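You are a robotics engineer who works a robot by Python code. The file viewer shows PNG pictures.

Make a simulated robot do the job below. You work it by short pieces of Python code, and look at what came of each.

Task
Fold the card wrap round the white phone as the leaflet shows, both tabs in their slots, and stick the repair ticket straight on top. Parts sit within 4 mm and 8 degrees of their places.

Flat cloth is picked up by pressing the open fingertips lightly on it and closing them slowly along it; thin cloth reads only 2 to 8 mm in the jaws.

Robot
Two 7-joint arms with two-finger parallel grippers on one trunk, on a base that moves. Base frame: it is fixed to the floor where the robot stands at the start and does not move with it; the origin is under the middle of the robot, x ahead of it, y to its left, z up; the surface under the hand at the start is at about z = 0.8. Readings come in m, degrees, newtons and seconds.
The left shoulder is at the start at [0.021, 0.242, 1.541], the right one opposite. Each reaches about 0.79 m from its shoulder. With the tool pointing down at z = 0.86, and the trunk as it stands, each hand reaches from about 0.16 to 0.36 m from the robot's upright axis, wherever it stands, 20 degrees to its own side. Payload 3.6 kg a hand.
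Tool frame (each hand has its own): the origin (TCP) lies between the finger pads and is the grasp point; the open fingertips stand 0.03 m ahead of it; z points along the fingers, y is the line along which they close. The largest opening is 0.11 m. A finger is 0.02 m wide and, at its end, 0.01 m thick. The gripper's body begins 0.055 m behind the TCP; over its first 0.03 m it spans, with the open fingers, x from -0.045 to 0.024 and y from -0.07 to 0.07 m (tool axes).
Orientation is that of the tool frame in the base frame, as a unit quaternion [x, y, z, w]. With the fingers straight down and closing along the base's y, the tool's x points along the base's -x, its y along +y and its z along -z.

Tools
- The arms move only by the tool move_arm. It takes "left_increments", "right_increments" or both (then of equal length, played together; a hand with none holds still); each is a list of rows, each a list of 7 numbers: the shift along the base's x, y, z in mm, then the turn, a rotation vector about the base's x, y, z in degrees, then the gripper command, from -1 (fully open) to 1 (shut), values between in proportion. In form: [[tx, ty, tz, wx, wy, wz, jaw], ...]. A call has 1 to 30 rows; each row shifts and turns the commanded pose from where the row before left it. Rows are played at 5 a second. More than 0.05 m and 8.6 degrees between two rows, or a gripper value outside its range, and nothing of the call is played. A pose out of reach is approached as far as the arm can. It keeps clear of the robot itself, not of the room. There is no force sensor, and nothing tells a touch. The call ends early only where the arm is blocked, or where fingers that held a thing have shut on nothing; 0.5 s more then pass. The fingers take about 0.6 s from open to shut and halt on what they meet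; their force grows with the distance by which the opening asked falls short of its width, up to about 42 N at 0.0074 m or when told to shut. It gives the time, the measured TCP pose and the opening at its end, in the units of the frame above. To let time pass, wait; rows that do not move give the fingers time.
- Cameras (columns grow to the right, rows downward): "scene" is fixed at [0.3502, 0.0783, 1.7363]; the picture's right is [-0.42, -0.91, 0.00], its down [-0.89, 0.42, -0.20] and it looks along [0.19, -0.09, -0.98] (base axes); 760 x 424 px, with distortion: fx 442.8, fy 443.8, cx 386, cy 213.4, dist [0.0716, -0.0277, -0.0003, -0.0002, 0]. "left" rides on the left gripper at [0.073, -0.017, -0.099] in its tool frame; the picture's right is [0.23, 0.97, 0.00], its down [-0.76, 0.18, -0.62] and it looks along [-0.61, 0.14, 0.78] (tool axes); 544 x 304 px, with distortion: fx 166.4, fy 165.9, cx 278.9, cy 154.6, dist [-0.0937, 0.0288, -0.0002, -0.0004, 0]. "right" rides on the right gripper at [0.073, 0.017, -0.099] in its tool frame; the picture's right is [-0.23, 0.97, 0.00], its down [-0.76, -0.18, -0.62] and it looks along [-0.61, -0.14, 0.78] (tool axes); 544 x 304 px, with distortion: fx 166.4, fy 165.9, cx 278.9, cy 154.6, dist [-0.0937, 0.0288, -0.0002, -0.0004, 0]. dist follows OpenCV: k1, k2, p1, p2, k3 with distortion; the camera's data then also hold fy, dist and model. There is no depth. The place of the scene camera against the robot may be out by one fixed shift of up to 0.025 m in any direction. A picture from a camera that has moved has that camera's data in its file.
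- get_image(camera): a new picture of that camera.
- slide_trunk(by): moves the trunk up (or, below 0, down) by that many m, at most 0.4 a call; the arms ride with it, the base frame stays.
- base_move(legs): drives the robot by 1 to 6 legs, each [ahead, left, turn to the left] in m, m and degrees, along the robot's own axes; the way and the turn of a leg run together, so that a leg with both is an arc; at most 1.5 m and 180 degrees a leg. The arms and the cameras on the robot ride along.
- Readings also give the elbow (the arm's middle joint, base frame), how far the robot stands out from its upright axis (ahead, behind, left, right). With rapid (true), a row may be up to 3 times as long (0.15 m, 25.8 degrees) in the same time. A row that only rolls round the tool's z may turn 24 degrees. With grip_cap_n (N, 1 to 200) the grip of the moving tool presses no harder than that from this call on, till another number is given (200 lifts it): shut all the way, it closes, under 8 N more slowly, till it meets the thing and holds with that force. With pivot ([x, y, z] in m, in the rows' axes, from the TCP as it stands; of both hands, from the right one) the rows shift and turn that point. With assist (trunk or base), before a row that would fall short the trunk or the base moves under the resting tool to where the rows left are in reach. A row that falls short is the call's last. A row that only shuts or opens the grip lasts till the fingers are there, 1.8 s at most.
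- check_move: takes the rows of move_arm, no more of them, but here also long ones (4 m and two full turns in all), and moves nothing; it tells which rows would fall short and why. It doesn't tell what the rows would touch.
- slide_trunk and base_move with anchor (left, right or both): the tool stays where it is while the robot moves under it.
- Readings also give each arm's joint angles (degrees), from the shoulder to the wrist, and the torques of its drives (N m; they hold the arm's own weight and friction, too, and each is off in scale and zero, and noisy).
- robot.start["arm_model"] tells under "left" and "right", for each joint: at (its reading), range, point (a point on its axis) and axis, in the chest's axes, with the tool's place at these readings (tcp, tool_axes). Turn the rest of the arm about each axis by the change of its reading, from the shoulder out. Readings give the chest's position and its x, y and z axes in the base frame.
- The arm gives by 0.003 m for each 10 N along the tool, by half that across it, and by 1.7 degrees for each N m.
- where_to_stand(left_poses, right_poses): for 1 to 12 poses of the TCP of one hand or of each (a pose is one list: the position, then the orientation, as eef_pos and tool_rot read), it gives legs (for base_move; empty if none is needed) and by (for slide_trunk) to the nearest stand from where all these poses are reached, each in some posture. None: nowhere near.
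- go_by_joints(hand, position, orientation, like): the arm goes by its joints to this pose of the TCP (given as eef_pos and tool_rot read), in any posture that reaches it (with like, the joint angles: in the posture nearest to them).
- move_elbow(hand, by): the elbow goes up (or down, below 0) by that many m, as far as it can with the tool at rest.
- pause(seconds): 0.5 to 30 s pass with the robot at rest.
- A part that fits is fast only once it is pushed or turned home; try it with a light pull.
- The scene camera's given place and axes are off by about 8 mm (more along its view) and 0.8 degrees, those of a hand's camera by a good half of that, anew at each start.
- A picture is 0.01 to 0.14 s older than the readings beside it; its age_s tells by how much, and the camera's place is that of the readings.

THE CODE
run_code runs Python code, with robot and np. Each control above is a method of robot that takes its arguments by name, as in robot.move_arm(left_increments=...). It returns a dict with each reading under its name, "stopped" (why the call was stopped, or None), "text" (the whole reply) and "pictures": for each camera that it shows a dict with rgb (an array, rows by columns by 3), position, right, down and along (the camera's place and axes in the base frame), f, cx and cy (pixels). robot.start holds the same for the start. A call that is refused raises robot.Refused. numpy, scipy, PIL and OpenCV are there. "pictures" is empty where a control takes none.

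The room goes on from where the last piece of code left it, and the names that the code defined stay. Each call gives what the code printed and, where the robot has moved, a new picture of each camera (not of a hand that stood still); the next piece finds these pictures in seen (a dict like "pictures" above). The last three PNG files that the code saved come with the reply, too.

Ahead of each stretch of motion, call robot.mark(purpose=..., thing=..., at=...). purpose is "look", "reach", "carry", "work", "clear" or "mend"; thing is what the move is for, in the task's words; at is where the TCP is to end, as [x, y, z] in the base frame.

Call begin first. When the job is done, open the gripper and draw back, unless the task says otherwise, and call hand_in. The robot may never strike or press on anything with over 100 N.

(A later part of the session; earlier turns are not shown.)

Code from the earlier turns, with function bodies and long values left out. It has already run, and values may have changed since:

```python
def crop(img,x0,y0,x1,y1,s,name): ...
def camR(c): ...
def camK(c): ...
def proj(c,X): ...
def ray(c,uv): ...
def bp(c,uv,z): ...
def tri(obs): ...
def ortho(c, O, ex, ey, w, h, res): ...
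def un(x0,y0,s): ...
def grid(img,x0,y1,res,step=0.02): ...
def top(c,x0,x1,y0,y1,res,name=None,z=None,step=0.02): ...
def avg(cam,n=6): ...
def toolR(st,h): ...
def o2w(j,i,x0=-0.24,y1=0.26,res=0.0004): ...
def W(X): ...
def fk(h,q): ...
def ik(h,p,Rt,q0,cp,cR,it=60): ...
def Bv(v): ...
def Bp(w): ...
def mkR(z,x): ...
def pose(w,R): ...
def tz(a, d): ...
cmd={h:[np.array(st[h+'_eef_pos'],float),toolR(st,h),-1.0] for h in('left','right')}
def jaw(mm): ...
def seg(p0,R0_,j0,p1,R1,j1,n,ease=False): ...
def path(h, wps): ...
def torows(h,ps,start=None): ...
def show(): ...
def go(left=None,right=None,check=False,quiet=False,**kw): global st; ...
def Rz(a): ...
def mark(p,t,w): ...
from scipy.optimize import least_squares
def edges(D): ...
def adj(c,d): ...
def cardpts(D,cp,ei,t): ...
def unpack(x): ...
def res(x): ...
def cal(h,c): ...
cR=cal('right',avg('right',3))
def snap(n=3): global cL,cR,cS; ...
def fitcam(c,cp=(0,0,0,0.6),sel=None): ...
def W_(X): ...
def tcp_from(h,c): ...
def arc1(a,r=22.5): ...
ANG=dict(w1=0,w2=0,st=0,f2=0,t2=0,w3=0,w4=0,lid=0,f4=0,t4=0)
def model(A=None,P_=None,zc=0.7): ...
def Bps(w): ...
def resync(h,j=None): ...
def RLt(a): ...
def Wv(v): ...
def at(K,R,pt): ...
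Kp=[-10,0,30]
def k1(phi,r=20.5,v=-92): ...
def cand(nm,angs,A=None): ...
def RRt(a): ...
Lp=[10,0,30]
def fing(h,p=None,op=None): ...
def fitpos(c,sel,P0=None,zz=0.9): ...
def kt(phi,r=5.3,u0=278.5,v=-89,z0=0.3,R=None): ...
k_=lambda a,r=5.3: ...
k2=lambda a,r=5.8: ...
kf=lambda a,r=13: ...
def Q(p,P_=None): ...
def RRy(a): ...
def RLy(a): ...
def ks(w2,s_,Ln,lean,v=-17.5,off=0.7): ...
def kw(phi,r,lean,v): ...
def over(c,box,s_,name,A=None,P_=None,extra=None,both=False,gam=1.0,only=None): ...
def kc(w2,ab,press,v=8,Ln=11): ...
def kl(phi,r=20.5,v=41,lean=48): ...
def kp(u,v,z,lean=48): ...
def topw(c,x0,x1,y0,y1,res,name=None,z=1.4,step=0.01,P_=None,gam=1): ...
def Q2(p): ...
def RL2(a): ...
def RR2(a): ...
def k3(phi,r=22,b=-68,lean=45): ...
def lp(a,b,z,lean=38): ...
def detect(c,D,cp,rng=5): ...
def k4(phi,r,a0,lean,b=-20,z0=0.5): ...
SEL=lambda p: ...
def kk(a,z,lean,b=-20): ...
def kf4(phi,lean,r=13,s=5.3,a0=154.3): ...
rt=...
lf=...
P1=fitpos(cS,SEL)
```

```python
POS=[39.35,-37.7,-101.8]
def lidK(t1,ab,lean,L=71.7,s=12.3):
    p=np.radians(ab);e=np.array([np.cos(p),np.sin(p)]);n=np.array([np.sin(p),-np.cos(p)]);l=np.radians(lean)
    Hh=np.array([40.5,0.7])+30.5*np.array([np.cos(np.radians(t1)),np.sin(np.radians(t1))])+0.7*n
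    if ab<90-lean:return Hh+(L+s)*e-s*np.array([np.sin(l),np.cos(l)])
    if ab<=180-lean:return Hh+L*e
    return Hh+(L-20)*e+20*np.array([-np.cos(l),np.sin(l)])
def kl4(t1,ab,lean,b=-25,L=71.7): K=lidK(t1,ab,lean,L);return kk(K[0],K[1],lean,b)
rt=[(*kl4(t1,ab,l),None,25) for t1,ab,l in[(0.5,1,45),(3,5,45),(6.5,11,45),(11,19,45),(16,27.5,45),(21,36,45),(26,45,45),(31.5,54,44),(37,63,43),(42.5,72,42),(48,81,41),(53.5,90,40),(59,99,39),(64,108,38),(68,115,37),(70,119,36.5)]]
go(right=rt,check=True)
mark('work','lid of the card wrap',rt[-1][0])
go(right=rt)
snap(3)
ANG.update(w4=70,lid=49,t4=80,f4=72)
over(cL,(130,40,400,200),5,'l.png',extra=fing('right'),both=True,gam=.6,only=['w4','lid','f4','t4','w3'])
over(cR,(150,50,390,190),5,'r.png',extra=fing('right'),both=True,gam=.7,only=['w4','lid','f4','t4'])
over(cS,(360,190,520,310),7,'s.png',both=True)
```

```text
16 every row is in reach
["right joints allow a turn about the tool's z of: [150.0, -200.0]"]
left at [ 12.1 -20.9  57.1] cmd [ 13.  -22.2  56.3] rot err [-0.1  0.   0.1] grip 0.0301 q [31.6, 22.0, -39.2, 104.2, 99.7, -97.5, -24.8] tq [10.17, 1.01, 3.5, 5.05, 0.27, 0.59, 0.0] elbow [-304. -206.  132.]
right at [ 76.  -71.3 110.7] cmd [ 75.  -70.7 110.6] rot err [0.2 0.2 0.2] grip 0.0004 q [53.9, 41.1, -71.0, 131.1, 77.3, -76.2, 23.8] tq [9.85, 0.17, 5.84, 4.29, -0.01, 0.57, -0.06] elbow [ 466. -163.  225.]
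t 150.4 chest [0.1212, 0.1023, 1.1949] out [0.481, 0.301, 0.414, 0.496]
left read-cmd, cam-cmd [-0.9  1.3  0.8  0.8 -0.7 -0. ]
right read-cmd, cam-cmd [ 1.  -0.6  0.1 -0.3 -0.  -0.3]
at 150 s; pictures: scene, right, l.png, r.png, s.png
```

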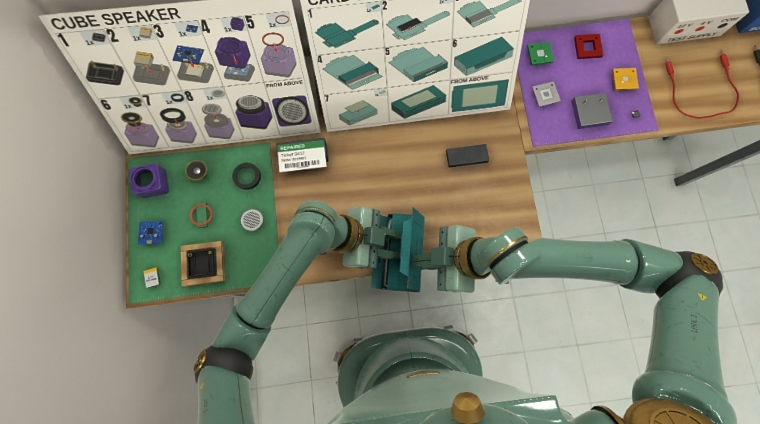

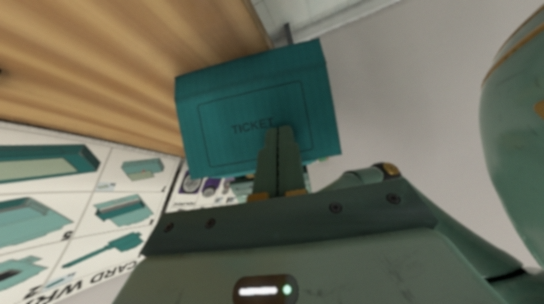

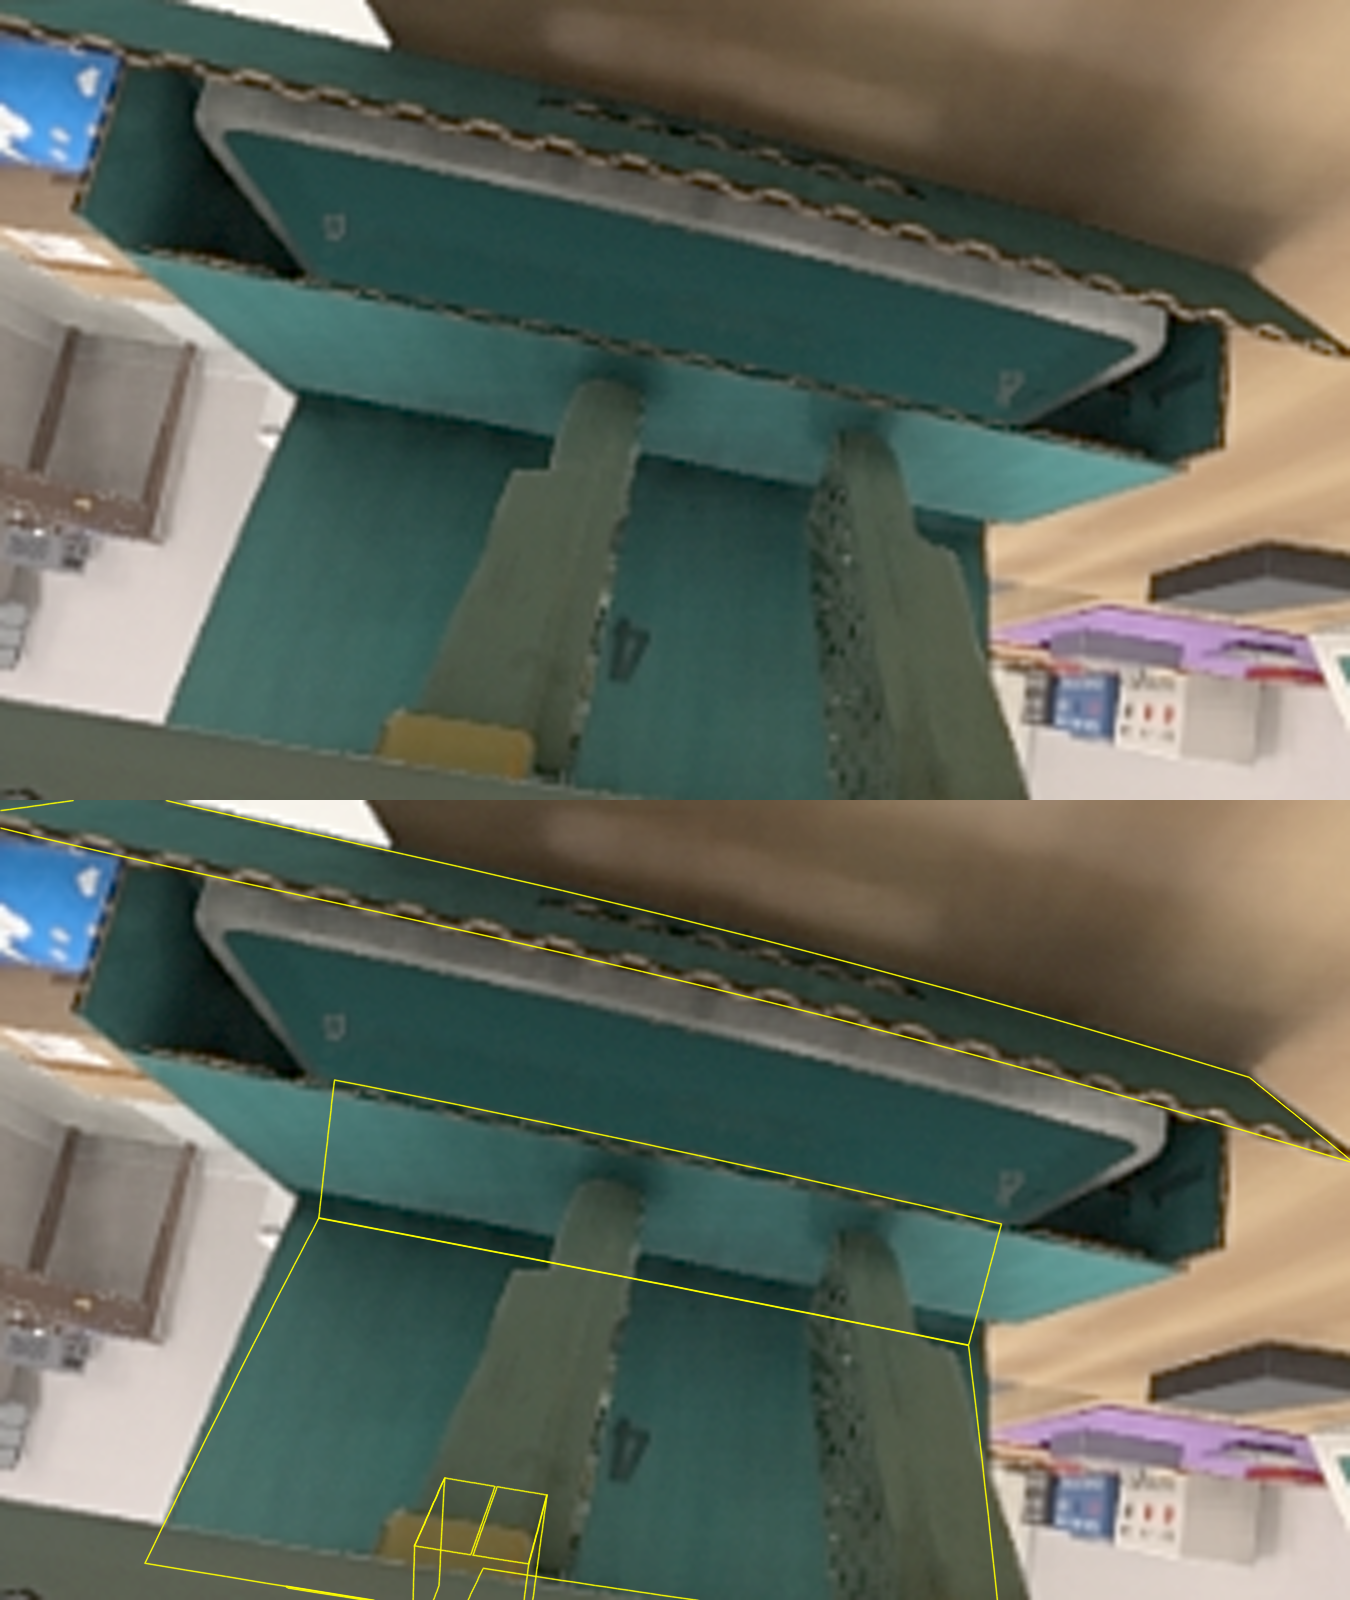

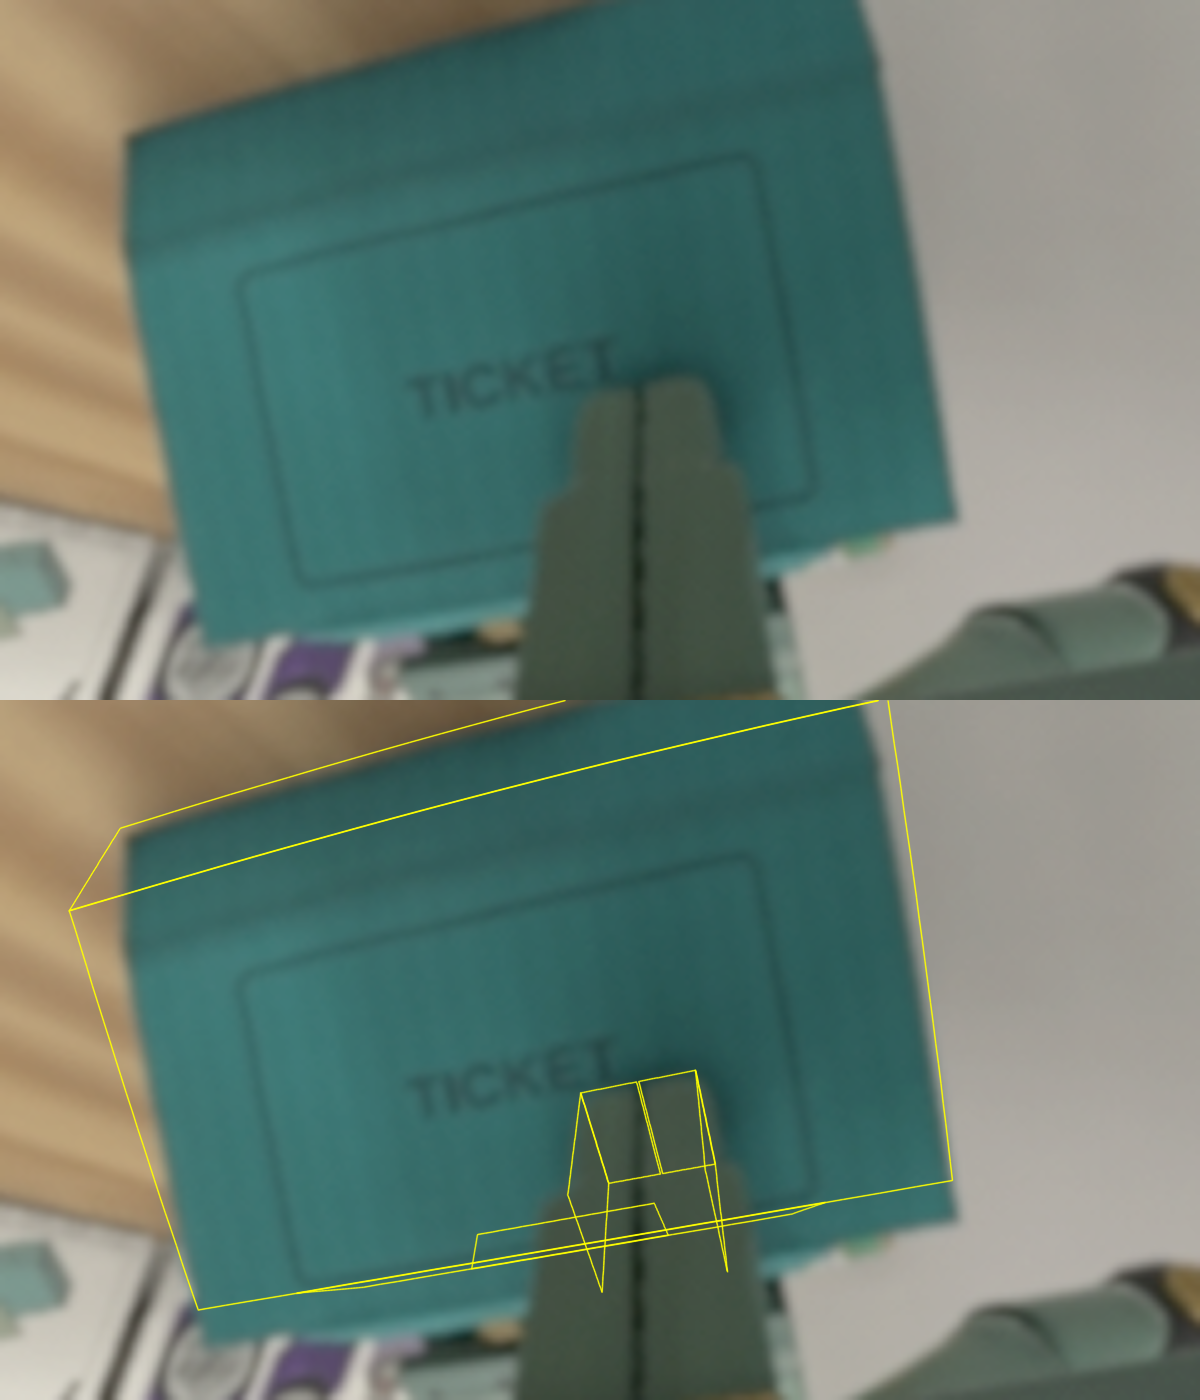

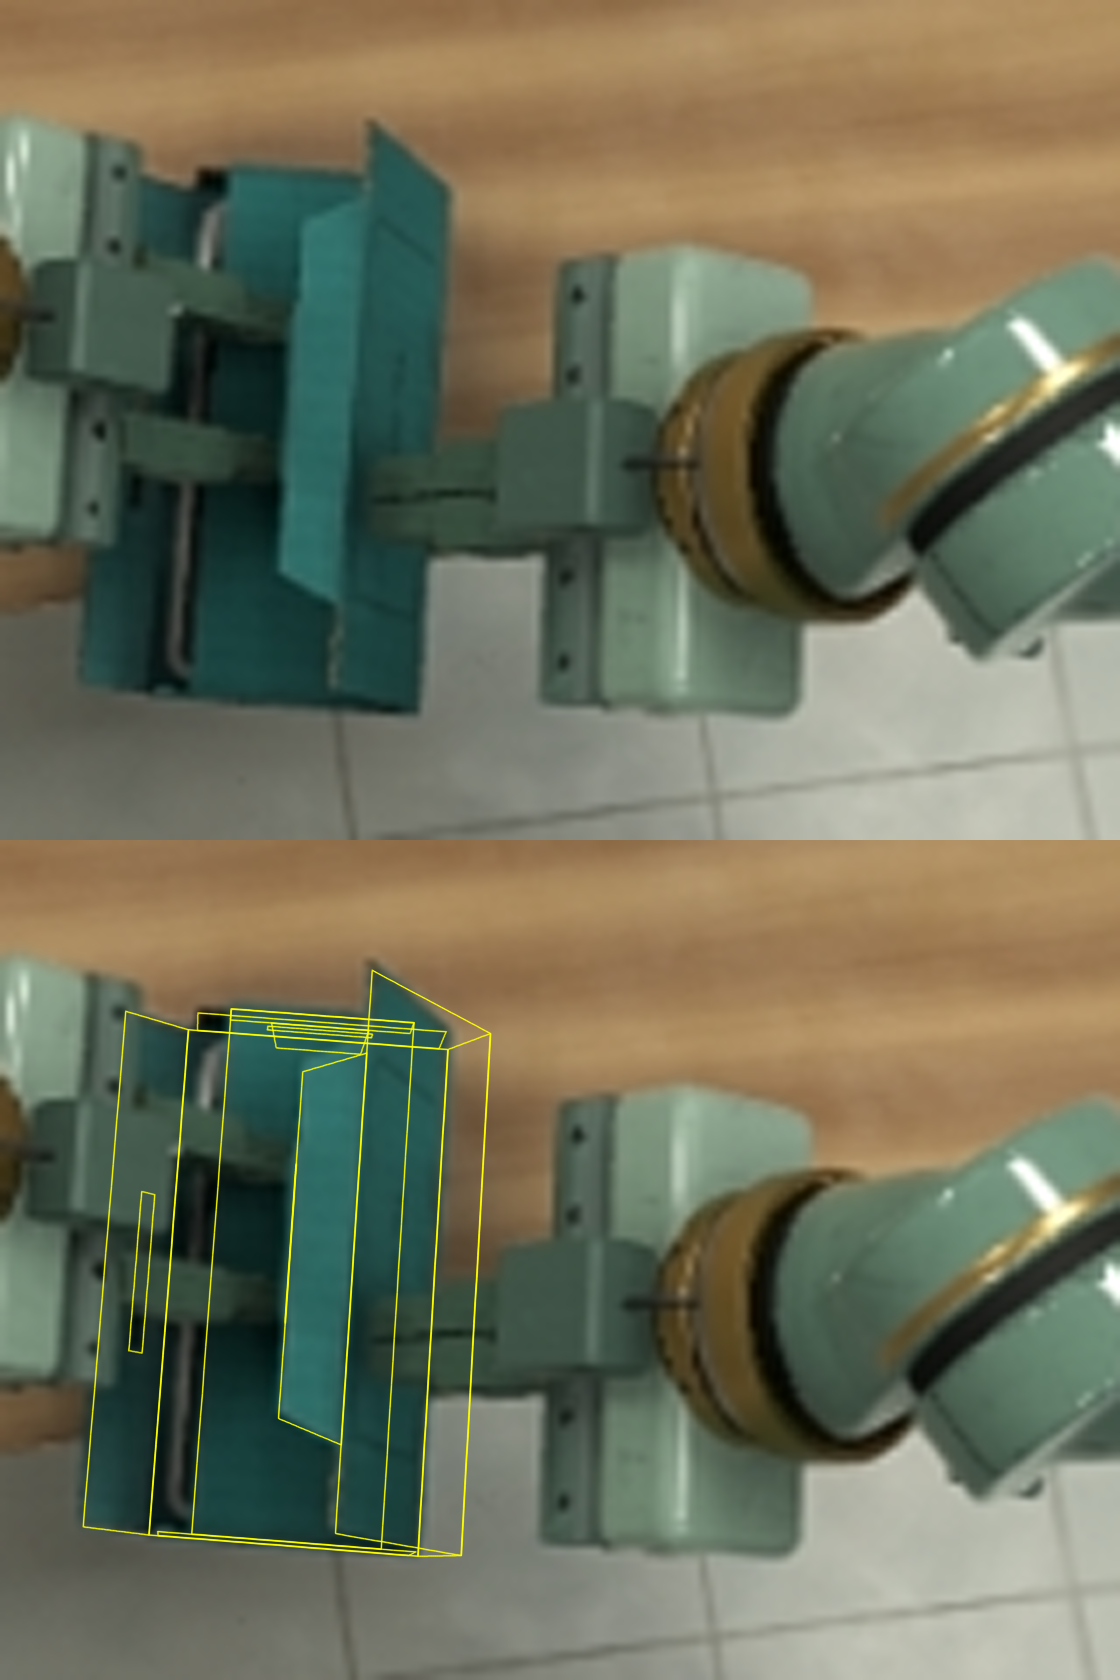

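```python
ur=un(150,50,5);us=un(360,190,7)
def lidpt(t1,ab,L,b,P_,Hw=30.5,off=0.7):
    p=np.radians(ab);t=np.radians(t1)
    x=np.array([40.5,0.7])+Hw*np.array([np.cos(t),np.sin(t)])+L*np.array([np.cos(p),np.sin(p)])+off*np.array([np.sin(p),-np.cos(p)])
    return Bp(Q([-b,x[0],x[1]],list(P_)))
ob=[(cR,ur(125,245),0,77.6),(cR,ur(205,645),83.7,77.6),(cR,ur(878,62),0,-77.6),(cR,ur(960,520),83.7,-77.6),(cS,us(370,120),83.7,77.6),(cS,us(451,188),0,77.6),(cS,us(419,712),0,-77.6),(cS,us(330,688),83.7,-77.6)]
def f_(x): return np.r_[np.concatenate([proj(c,lidpt(x[0],x[1],L,b,POS,x[2])+(Bv(x[3:6])/1000 if c is cR else 0))[0]-uv for c,uv,L,b in ob]),x[3:6]*.4]
r_=least_squares(f_,[90,110,30.5,0,0,0]);print(r_.x,np.round(r_.fun,1))
x=r_.x
for uv in[(236,275),(752,152),(818,495),(302,590)]:
    q_=least_squares(lambda y:proj(cR,lidpt(x[0],x[1],y[0],y[1],POS,x[2])+Bv(x[3:6])/1000)[0]-ur(*uv),[40,0]);print('outline L,b',q_.x)
K=lidK(70,119,36.5);Hh=np.array([40.5,0.7])+30.5*np.array([np.cos(np.radians(x[0])),np.sin(np.radians(x[0]))]);print(K,Hh,np.linalg.norm(K-Hh),np.degrees(np.arctan2(*(K-Hh)[::-1])))
```

```text
[ 95.7622 109.9285  29.8696  -0.8855   0.027   -0.6446] [-0.7  1.2 -0.1 -0.6  0.8  0.1 -0.1 -0.5 -0.1  0.5 -0.4  0.1 -0.3 -0.1  0.3  0.5 -0.4  0.  -0.3]
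outline L,b [10.9595 52.7832]
outline L,b [ 11.0069 -51.8618]
outline L,b [ 75.1531 -52.8287]
outline L,b [76.3125 52.4399]
[16.783  92.4102] [37.4378 31.0459] 64.74722583253373 108.60288800104951
at 150 s; pictures: none, as the robot has not moved
```

```python
LK=64.7
rt=[(*kl4(t1,ab,l,L=LK),None,25) for t1,ab,l in[(95,117,36),(94,124,35),(93.5,128,34.5),(93,134,34),(92.5,141,33),(92,147,32),(92,152,31)]]
lf=[(None,None,None,5),(None,None,None,5),(*lp(-20,10,34,45),None,15),(*lp(-45,7,38,45),110,40),(*lp(-68,3,29,45),110,40),(*lp(-80,1,15,45),110,40),(*lp(-82,0,8,45),110,40)]
go(left=lf,right=rt,check=True)
mark('work','lid of the card wrap',rt[-1][0])
go(left=lf,right=rt)
snap(3)
ANG.update(w4=92,lid=60)
over(cL,(90,20,450,220),4,'l.png',extra=fing('left'),both=True,gam=.6,only=['w4','lid','f4','t4','w3','w3s','w1','w2'])
over(cR,(130,20,390,190),5,'r.png',extra=fing('right'),both=True,gam=.7,only=['w4','lid','f4','t4'])
over(cS,(340,190,500,310),7,'s.png',both=True)
```

```text
7 every row is in reach
["left joints allow a turn about the tool's z of: [140.0, -210.0]", "right joints allow a turn about the tool's z of: [150.0, -270.0]"]
left at [-54.5 -17.8  36.2] cmd [-54.8 -18.   36.3] rot err [-0.1  0.1 -0.3] grip 0.11 q [27.5, 29.4, -33.4, 102.7, 106.0, -98.3, -34.1] tq [9.62, 3.38, 4.1, 5.6, 0.44, 0.69, 0.08] elbow [-346. -232.  136.]
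right at [ 40.9 -63.7  84. ] cmd [ 40.3 -63.4  83.7] rot err [0.1 0.2 0.2] grip 0.0004 q [55.9, 31.5, -75.5, 123.6, 75.9, -82.6, 29.0] tq [10.04, -1.19, 5.31, 5.3, 0.2, 0.38, 0.07] elbow [ 419. -140.  209.]
t 152.3 chest [0.1214, 0.1022, 1.1946] out [0.488, 0.301, 0.457, 0.447]
left read-cmd, cam-cmd [ 0.2  0.3 -0.1 -0.1 -1.  -1. ]
right read-cmd, cam-cmd [ 0.6 -0.2  0.3  1.1  1.2  0.3]
at 152 s; pictures: scene, right, left, l.png, r.png, s.png
```

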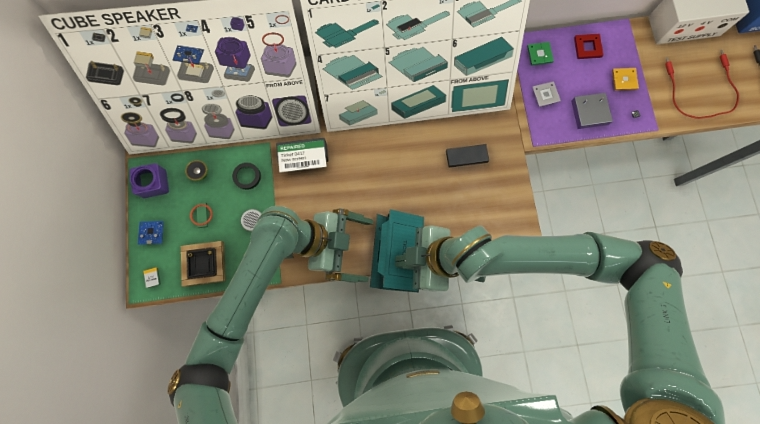

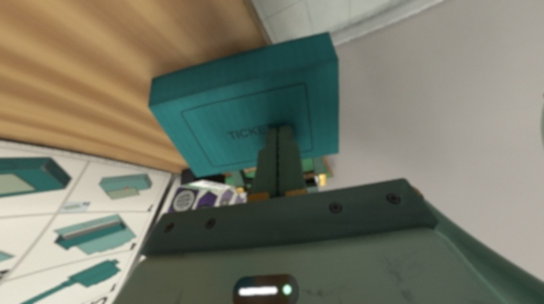

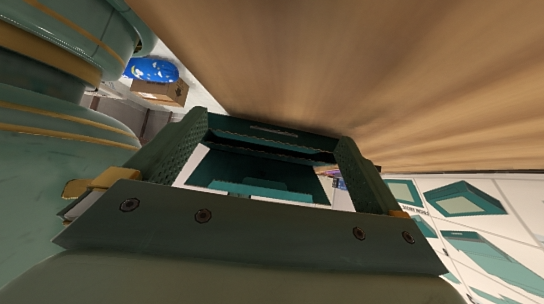

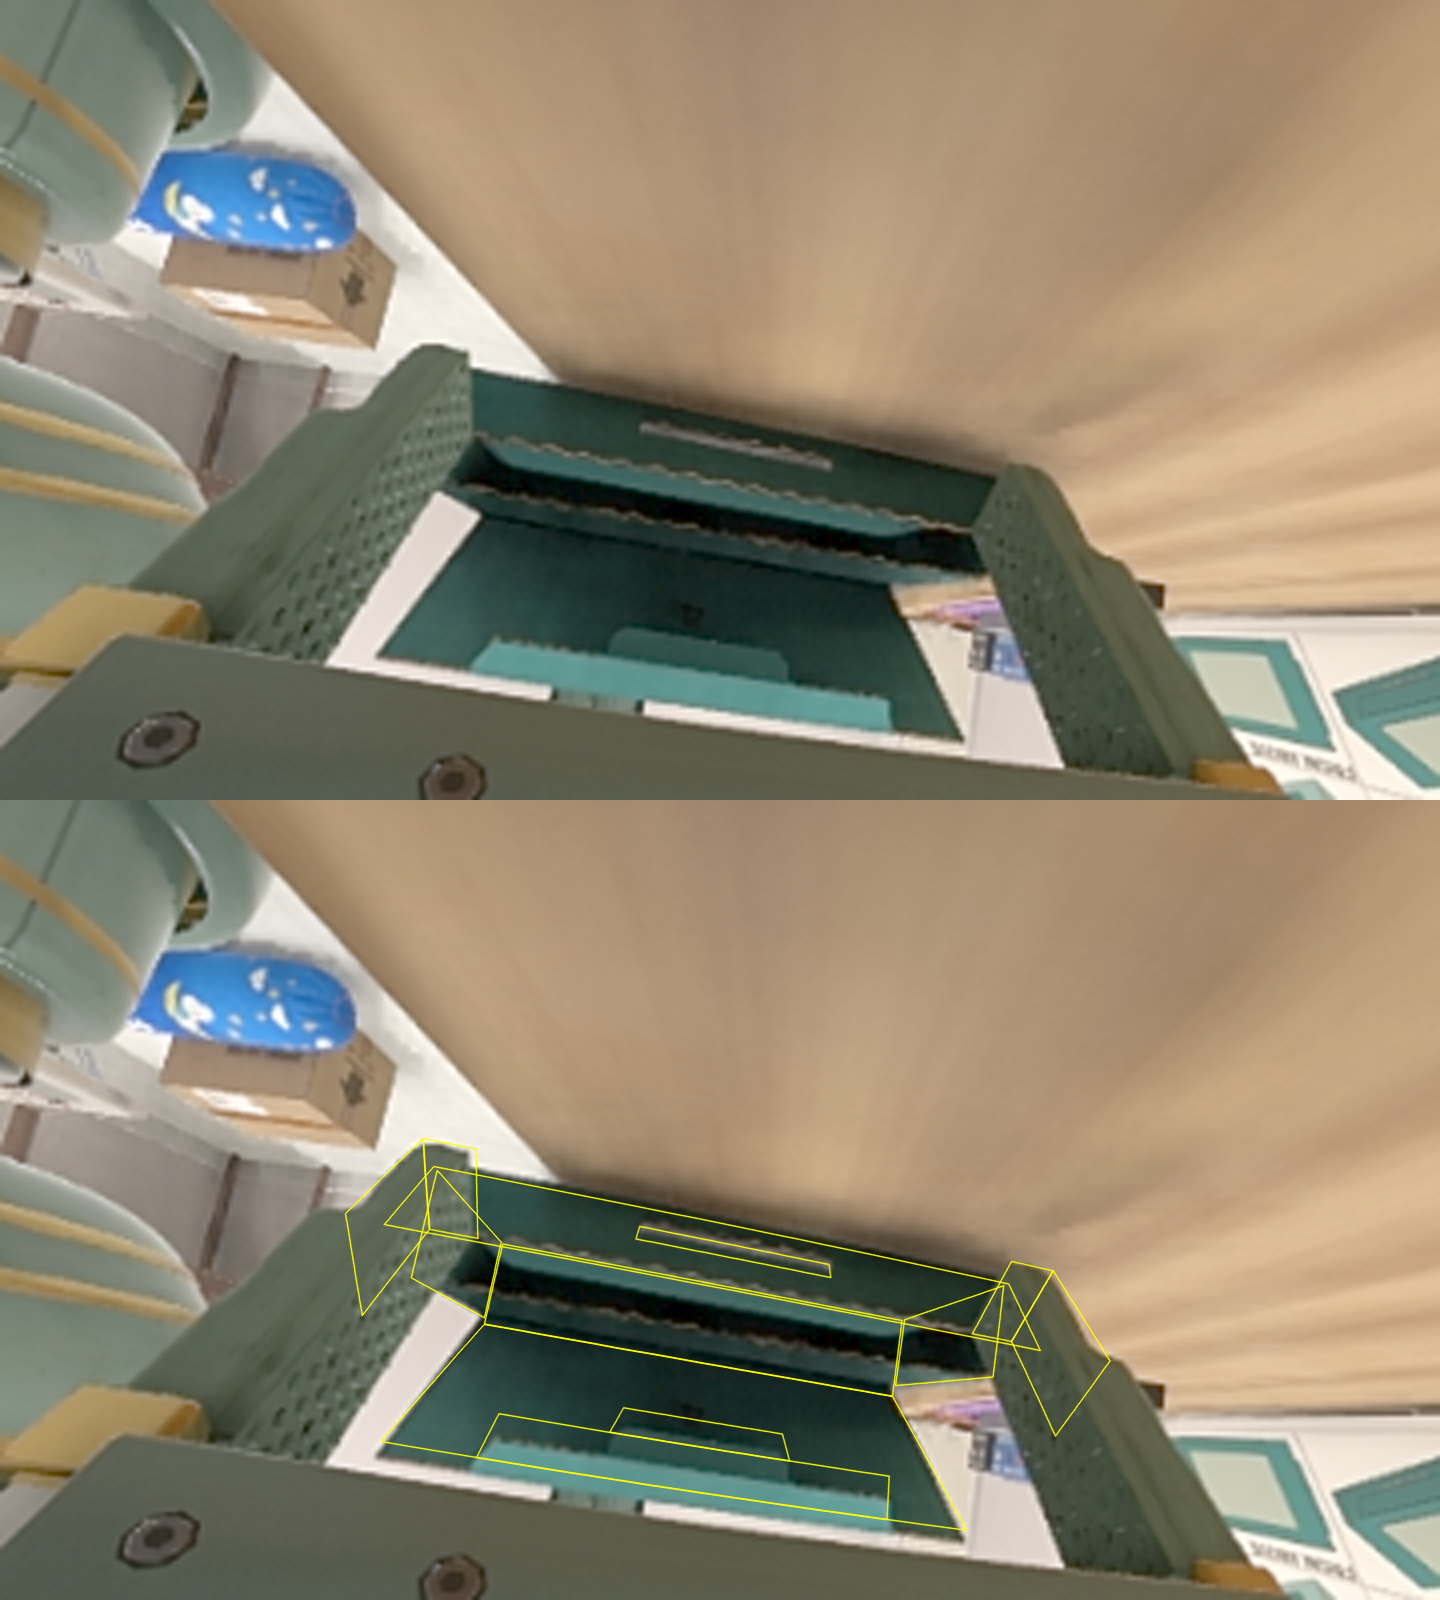

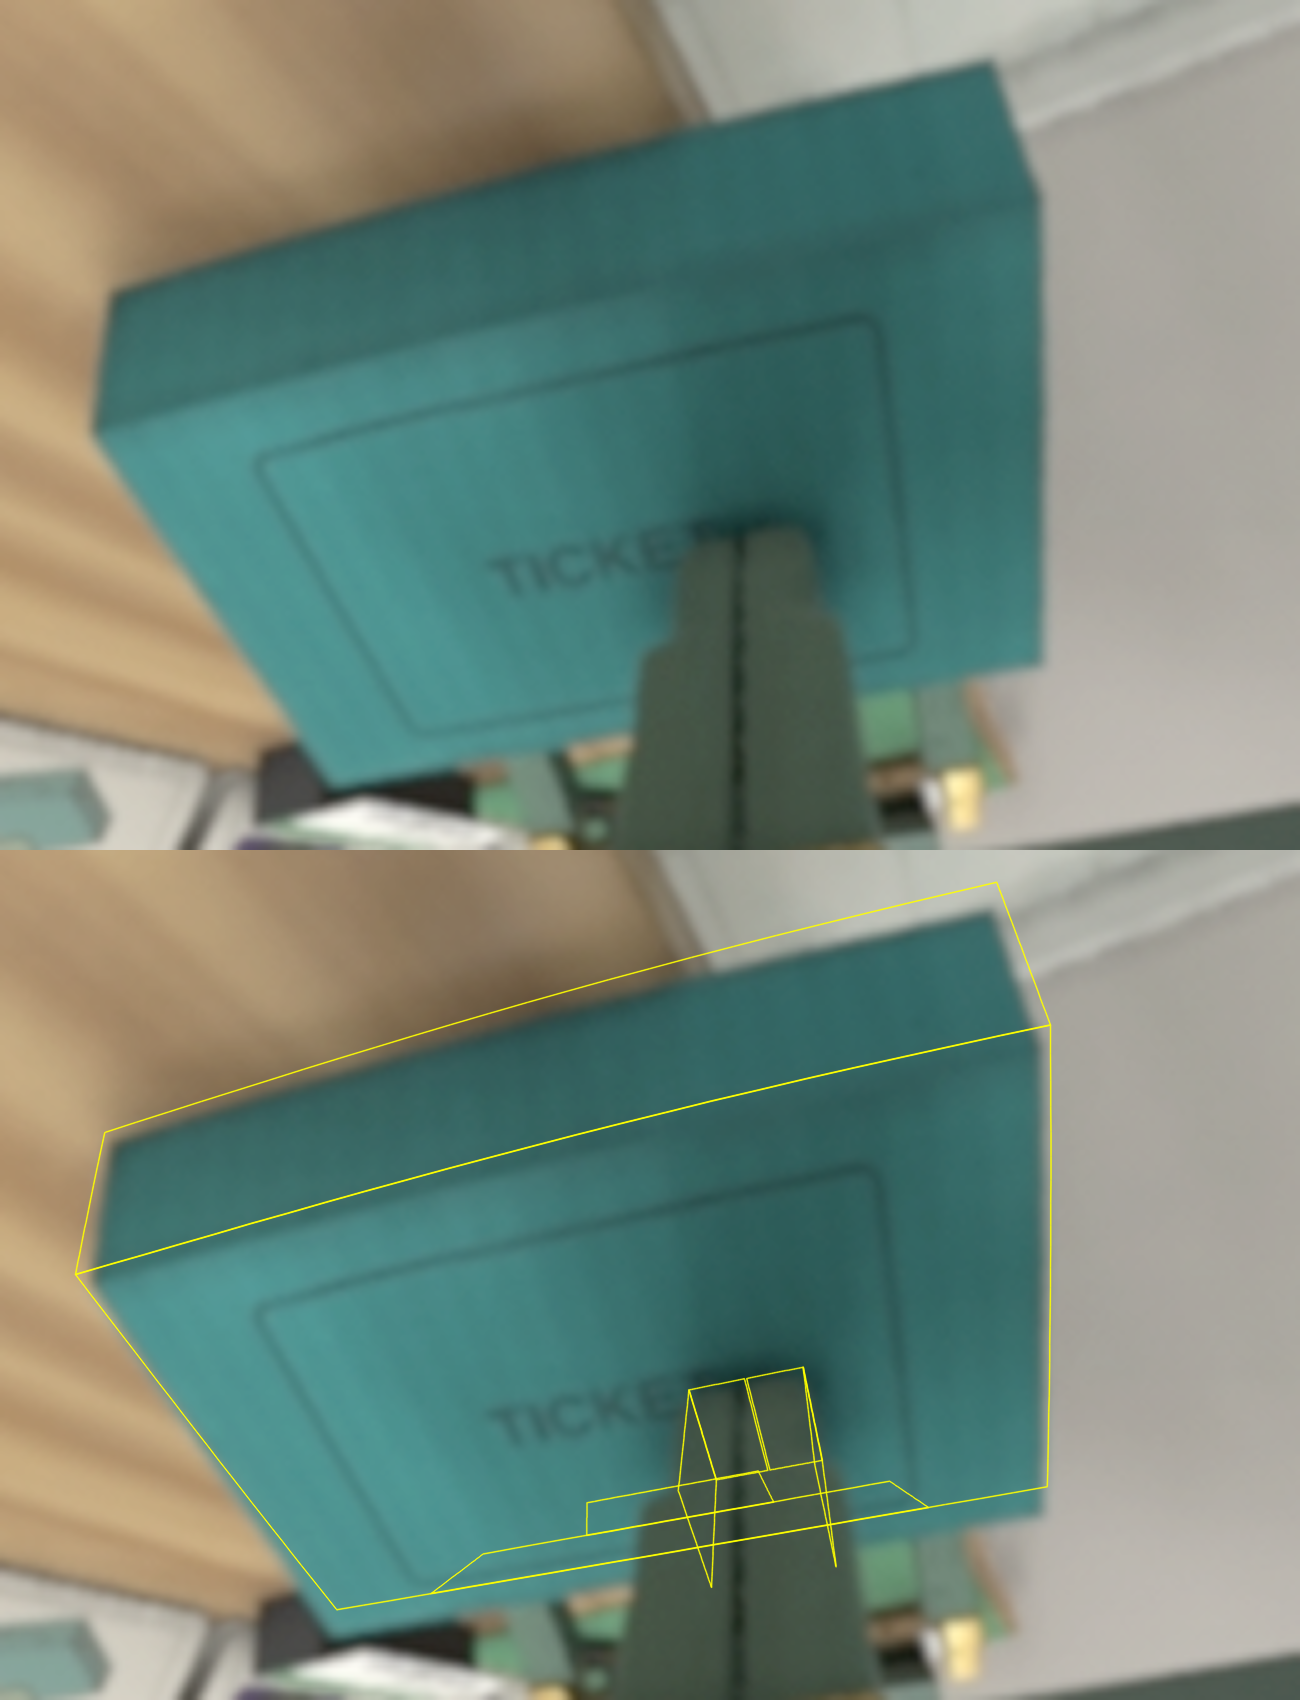

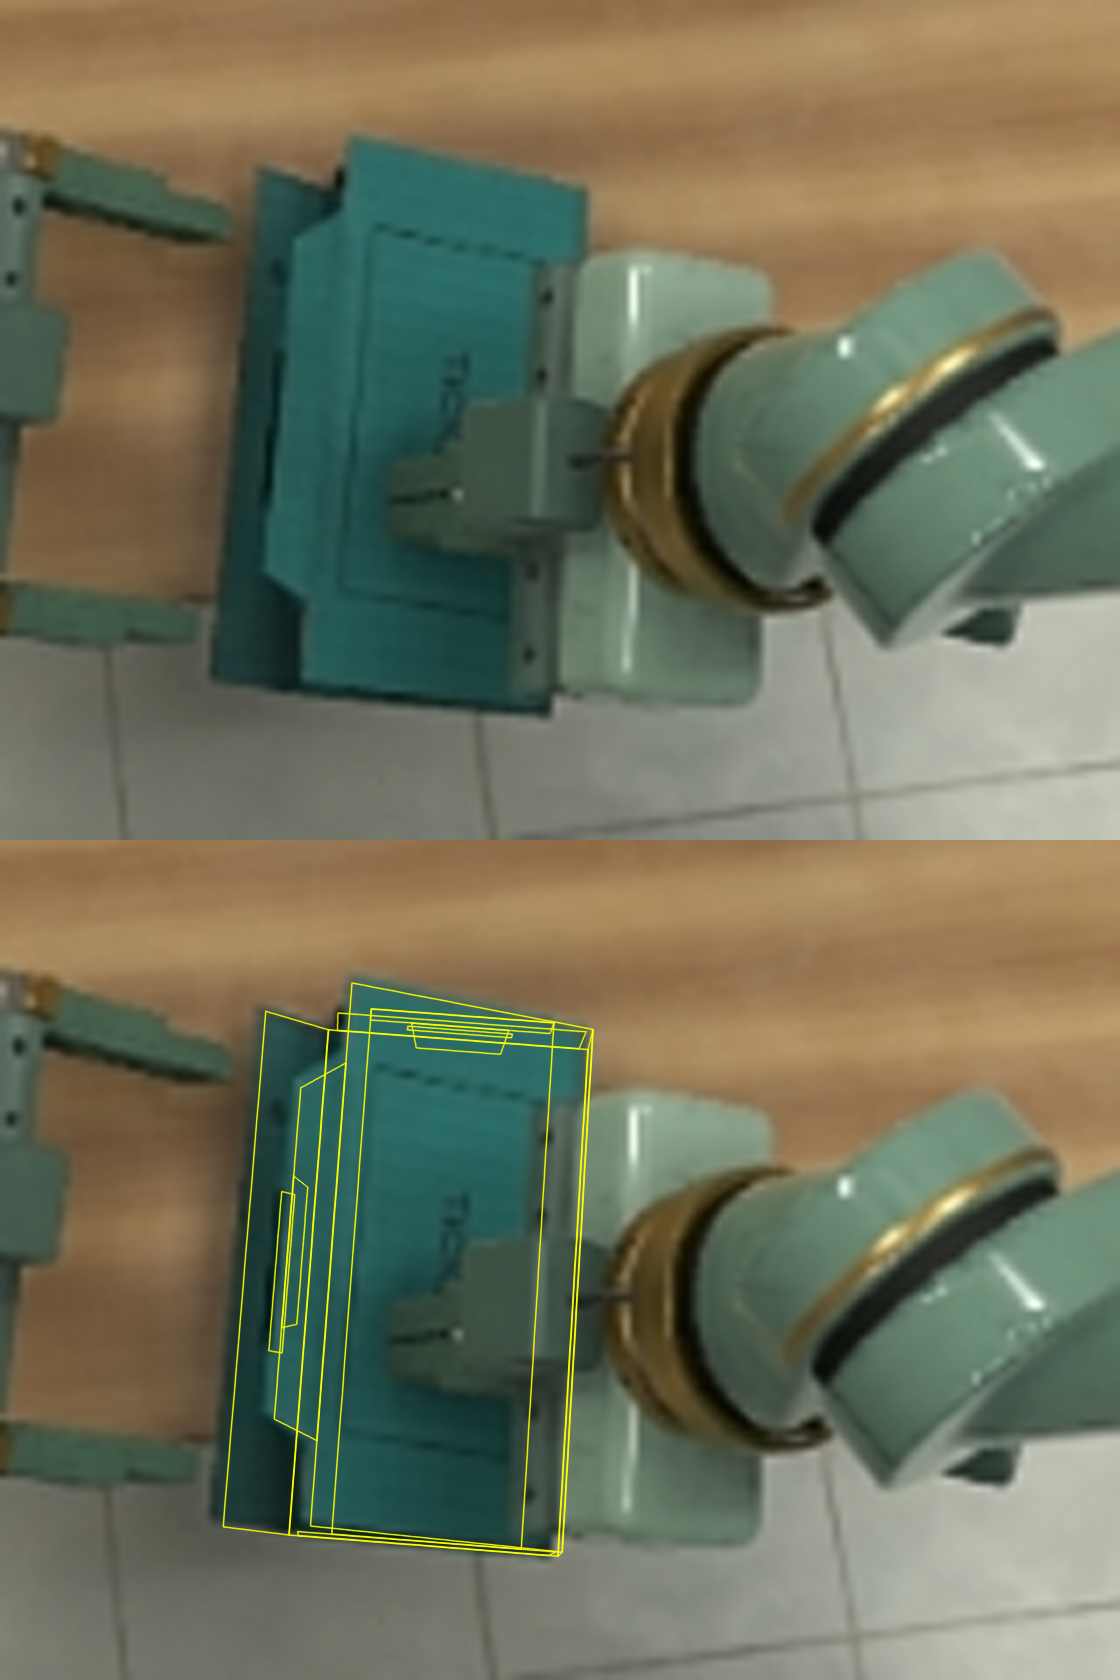

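```python
def dirv(a): a=np.radians(a);return np.array([np.cos(a),np.sin(a)])
def nrm(a): a=np.radians(a);return np.array([np.sin(a),-np.cos(a)])
def prof(x):
    w4,ab,f,t,w3,Hw,Ll,Lf,Lt=x
    B=np.array([40.5,0.7]);Hh=B+Hw*dirv(w4);E=Hh+Ll*dirv(ab);F=E+Lf*dirv(ab+f);T=F+Lt*dirv(ab+f+t);B3=np.array([-40.5,.7]);d3=dirv(180-w3)
    return dict(B=B+[.6,-.6],H=Hh+.6*nrm((w4+ab)/2),E=E+.7*dirv(ab)+.4*nrm(ab),F=F,T=T,W=B3+28.2*d3,S=B3+12.1*d3,B3=B3+[-.6,-.6],Hc=Hh,Ec=E)
def fitall(ob,x0,P0):
    ids=[cL,cR]
    def f_(x):
        p=prof(x[3:12]);out=[]
        for c,uv,k,b in ob:
            X=Bp(Q([-b,*p[k]],list(x[:3])))
            for i,cc in enumerate(ids):
                if c is cc:X=X+Bv(x[12+3*i:15+3*i])/1000
            out.append((proj(c,X)[0]-uv)*(1.5 if c is cS else 1))
        return np.r_[np.concatenate(out),x[12:]*.5,(x[8:12]-[30.2,83.2,17.4,7.5])*.8,(x[3:8]-x0)*.02]
    r_=least_squares(f_,np.r_[P0,x0,30.2,83.2,17.4,7.5,np.zeros(6)]);x=r_.x
    print('POS',np.round(x[:3],2),'w4,ab,f,t,w3',np.round(x[3:8],1),'len',np.round(x[8:12],1),'cam',np.round(x[12:],1));print(np.round(r_.fun[:2*len(ob)],1))
    print({k:np.round(v,1) for k,v in prof(x[3:12]).items()});return x
us=un(340,190,7);ur=un(130,20,5);ul=un(90,20,4)
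ob=[(cS,us(261,167),'W',77.6),(cS,us(211,680),'W',-77.6),(cS,us(351,136),'E',77.6),(cS,us(302,681),'E',-77.6),(cS,us(586,188),'H',77.6),(cS,us(550,714),'B',-77.6),(cS,us(294,238),'F',48.5),(cS,us(264,573),'F',-48.5),
(cR,ur(111,294),'B',77.6),(cR,ur(994,61),'B',-77.6),(cR,ur(92,432),'H',77.6),(cR,ur(1041,193),'H',-77.6),(cR,ur(333,790),'E',77.6),(cR,ur(1043,664),'E',-77.6),
(cL,ul(376,656),'E',-77.6),(cL,ul(964,739),'E',77.6),(cL,ul(492,641),'F',-48.5),(cL,ul(888,700),'F',48.5),(cL,ul(618,624),'T',-21),(cL,ul(786,652),'T',21),(cL,ul(640,429),'S',-24.2),(cL,ul(832,467),'S',24.2)]
XF=fitall(ob,[92,152,72,80,47],POS)
crop((255*(cL['rgb']/255.)**.6).astype(np.uint8),190,110,350,215,9,'l.png')
```

```text
POS [  36.74  -36.49 -102.33] w4,ab,f,t,w3 [ 92.8 147.9  64.5  72.1  48.1] len [28.7 83.6 17.   8.1] cam [ 1.  -0.9 -0.8 -0.8  0.3  0.9]
[-0.2 -0.1  0.3  0.3  0.  -0.   0.4 -0.  -0.   0.1 -0.5  0.   0.  -0.2 -0.   0.2  0.4 -0.1 -0.4 -0.6 -0.8 -0.1  0.1  1.   0.2 -1.2  0.5  0.5  0.4 -0.1 -0.1
  0.8 -0.2 -0.5  0.4  0.1 -0.4  0.2  0.2  0.1 -0.2 -0.3  0.2  0.1]
{'B': array([41.1,  0.1]), 'H': array([39.6, 29.7]), 'E': array([-32. ,  74.5]), 'F': array([-46. ,  64.7]), 'T': array([-44. ,  56.9]), 'W': array([-59.3,  21.7]), 'S': array([-48.6,   9.7]), 'B3': array([-41.1,   0.1]), 'Hc': array([39.1, 29.4]), 'Ec': array([-31.7,  73.8])}
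at 152 s; pictures: l.png
```

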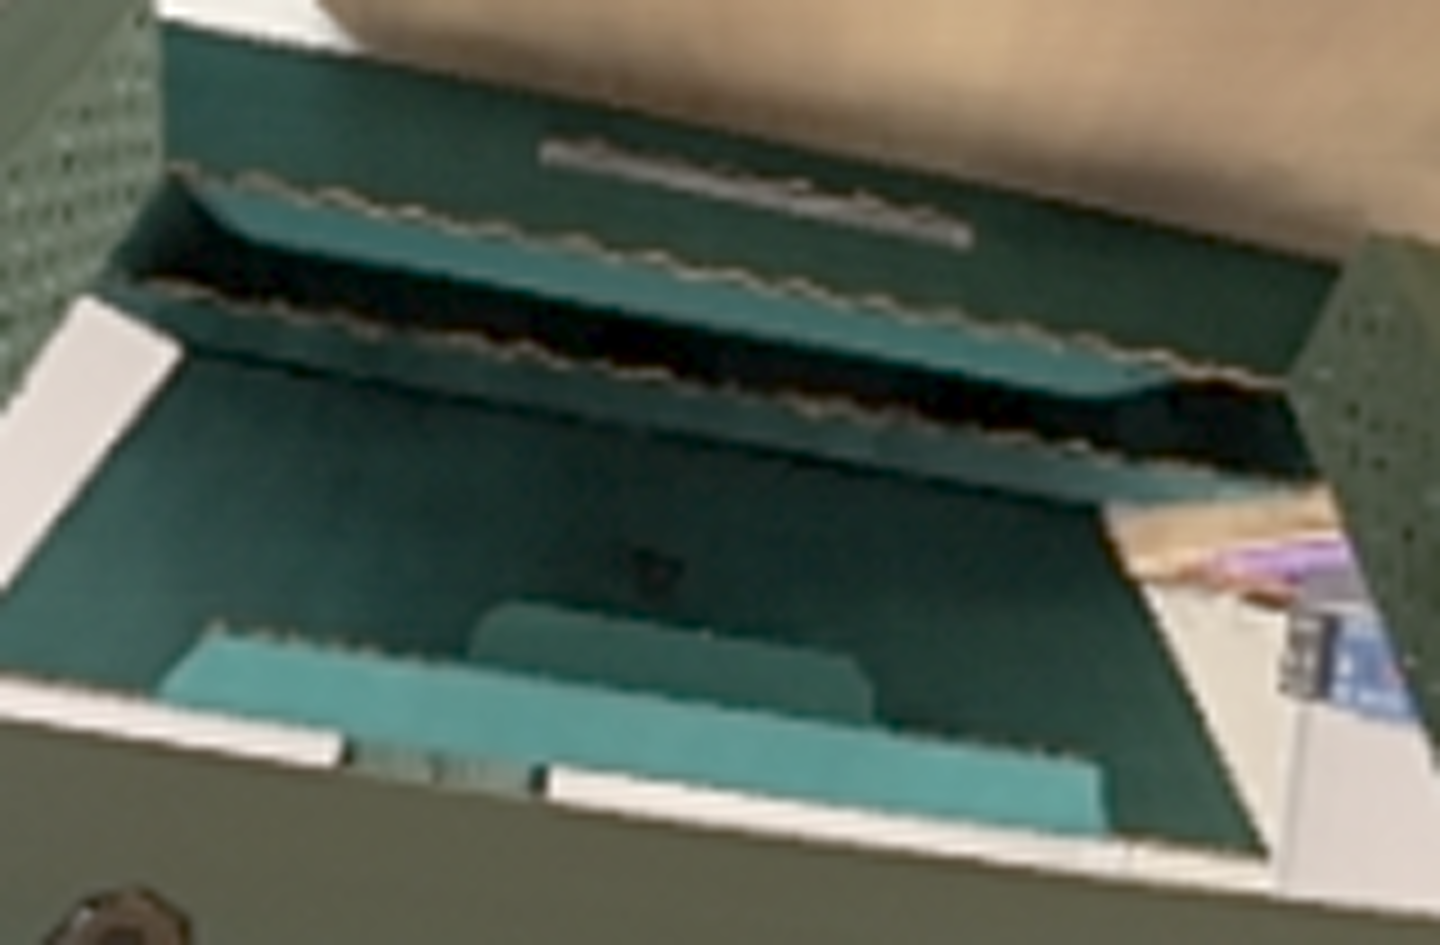

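```python
def iQ2(w,P_=None):
    P_=P_ or POS;return Rz(-P_[2]-90)@(np.array(w,float)-[P_[0],P_[1],0])
def tip(h,pt): return iQ2(W(cmd[h][0])+Wv(cmd[h][1]@np.array(pt,float)))+([1,0,0] if h=='right' else 0)
POS=[float(v) for v in XF[:3]]
K=tip('right',Kp);Hh=np.array([40.5,.7])+30.5*dirv(93);d_=K[[0,2]]-Hh
print(K,tip('right',Lp),'L',d_@dirv(148),'off',d_@nrm(148));LK=float(d_@dirv(148));bR=float(K[1])
rt=[(None,None,None,5)]+[(*kl4(t1,ab,l,bR,LK),None,25) for t1,ab,l in[(93,152,31),(93,154,31),(92.5,156,31),(92.5,158,31),(92,160,31),(92,162,31),(92,164,31),(92,165,31)]]
lf=[(*k3(p,r,0),None,20) for p,r in[(45,25),(49,23),(56,22.5),(63,22),(70,21.5),(77,21),(83,20.5),(88,20),(91,19.6)]]
go(left=lf,right=rt,check=True)
mark('work','flap 3 and lid of the card wrap',lf[-1][0])
go(left=lf,right=rt)
snap(3)
ANG.update(w4=92,lid=72,w3=90,f4=65,t4=73)
def look3():
    over(cL,(130,50,420,200),5,'l.png',extra=fing('left'),both=True,gam=.55,only=['lid','f4','t4','w3','w3s'])
    over(cR,(130,20,390,190),4,'r.png',extra=fing('right'),both=True,gam=.7,only=['w4','lid'])
    over(cS,(345,195,465,305),7,'s.png',both=True,only=['w4','lid','f4','w3'])
look3()
```

```text
[-13.8044 -25.7945  63.0856] [  3.3382 -25.6349  52.7849] L 61.617977700662586 off -0.8550580163555519
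9 every row is in reach
["left joints allow a turn about the tool's z of: [140.0, -210.0]", "right joints allow a turn about the tool's z of: [150.0, -270.0]"]
left at [-30.6 -20.6  35.3] cmd [-30.6 -21.8  34. ] rot err [-0.1  0.2 -0.1] grip 0.11 q [28.2, 26.7, -35.7, 102.7, 103.2, -97.5, -32.4] tq [9.61, 1.09, 3.58, 5.9, 0.77, 0.92, 0.08] elbow [-331. -224.  131.]
right at [ 38.4 -62.9  74.2] cmd [ 36.4 -62.8  73.5] rot err [0.2 0.2 0.3] grip 0.0004 q [54.8, 30.8, -76.0, 122.4, 73.9, -81.8, 28.8] tq [10.15, -0.72, 5.52, 5.4, 0.08, 0.44, 0.06] elbow [ 418. -143.  204.]
t 154.5 chest [0.1214, 0.1024, 1.1946] out [0.485, 0.301, 0.442, 0.443]
left read-cmd, cam-cmd [ 0.   1.1  1.3  0.2 -0.1 -0.6]
right read-cmd, cam-cmd [ 2.  -0.1  0.7  0.5 -1.  -0.1]
at 155 s; pictures: scene, right, left, l.png, r.png, s.png
```

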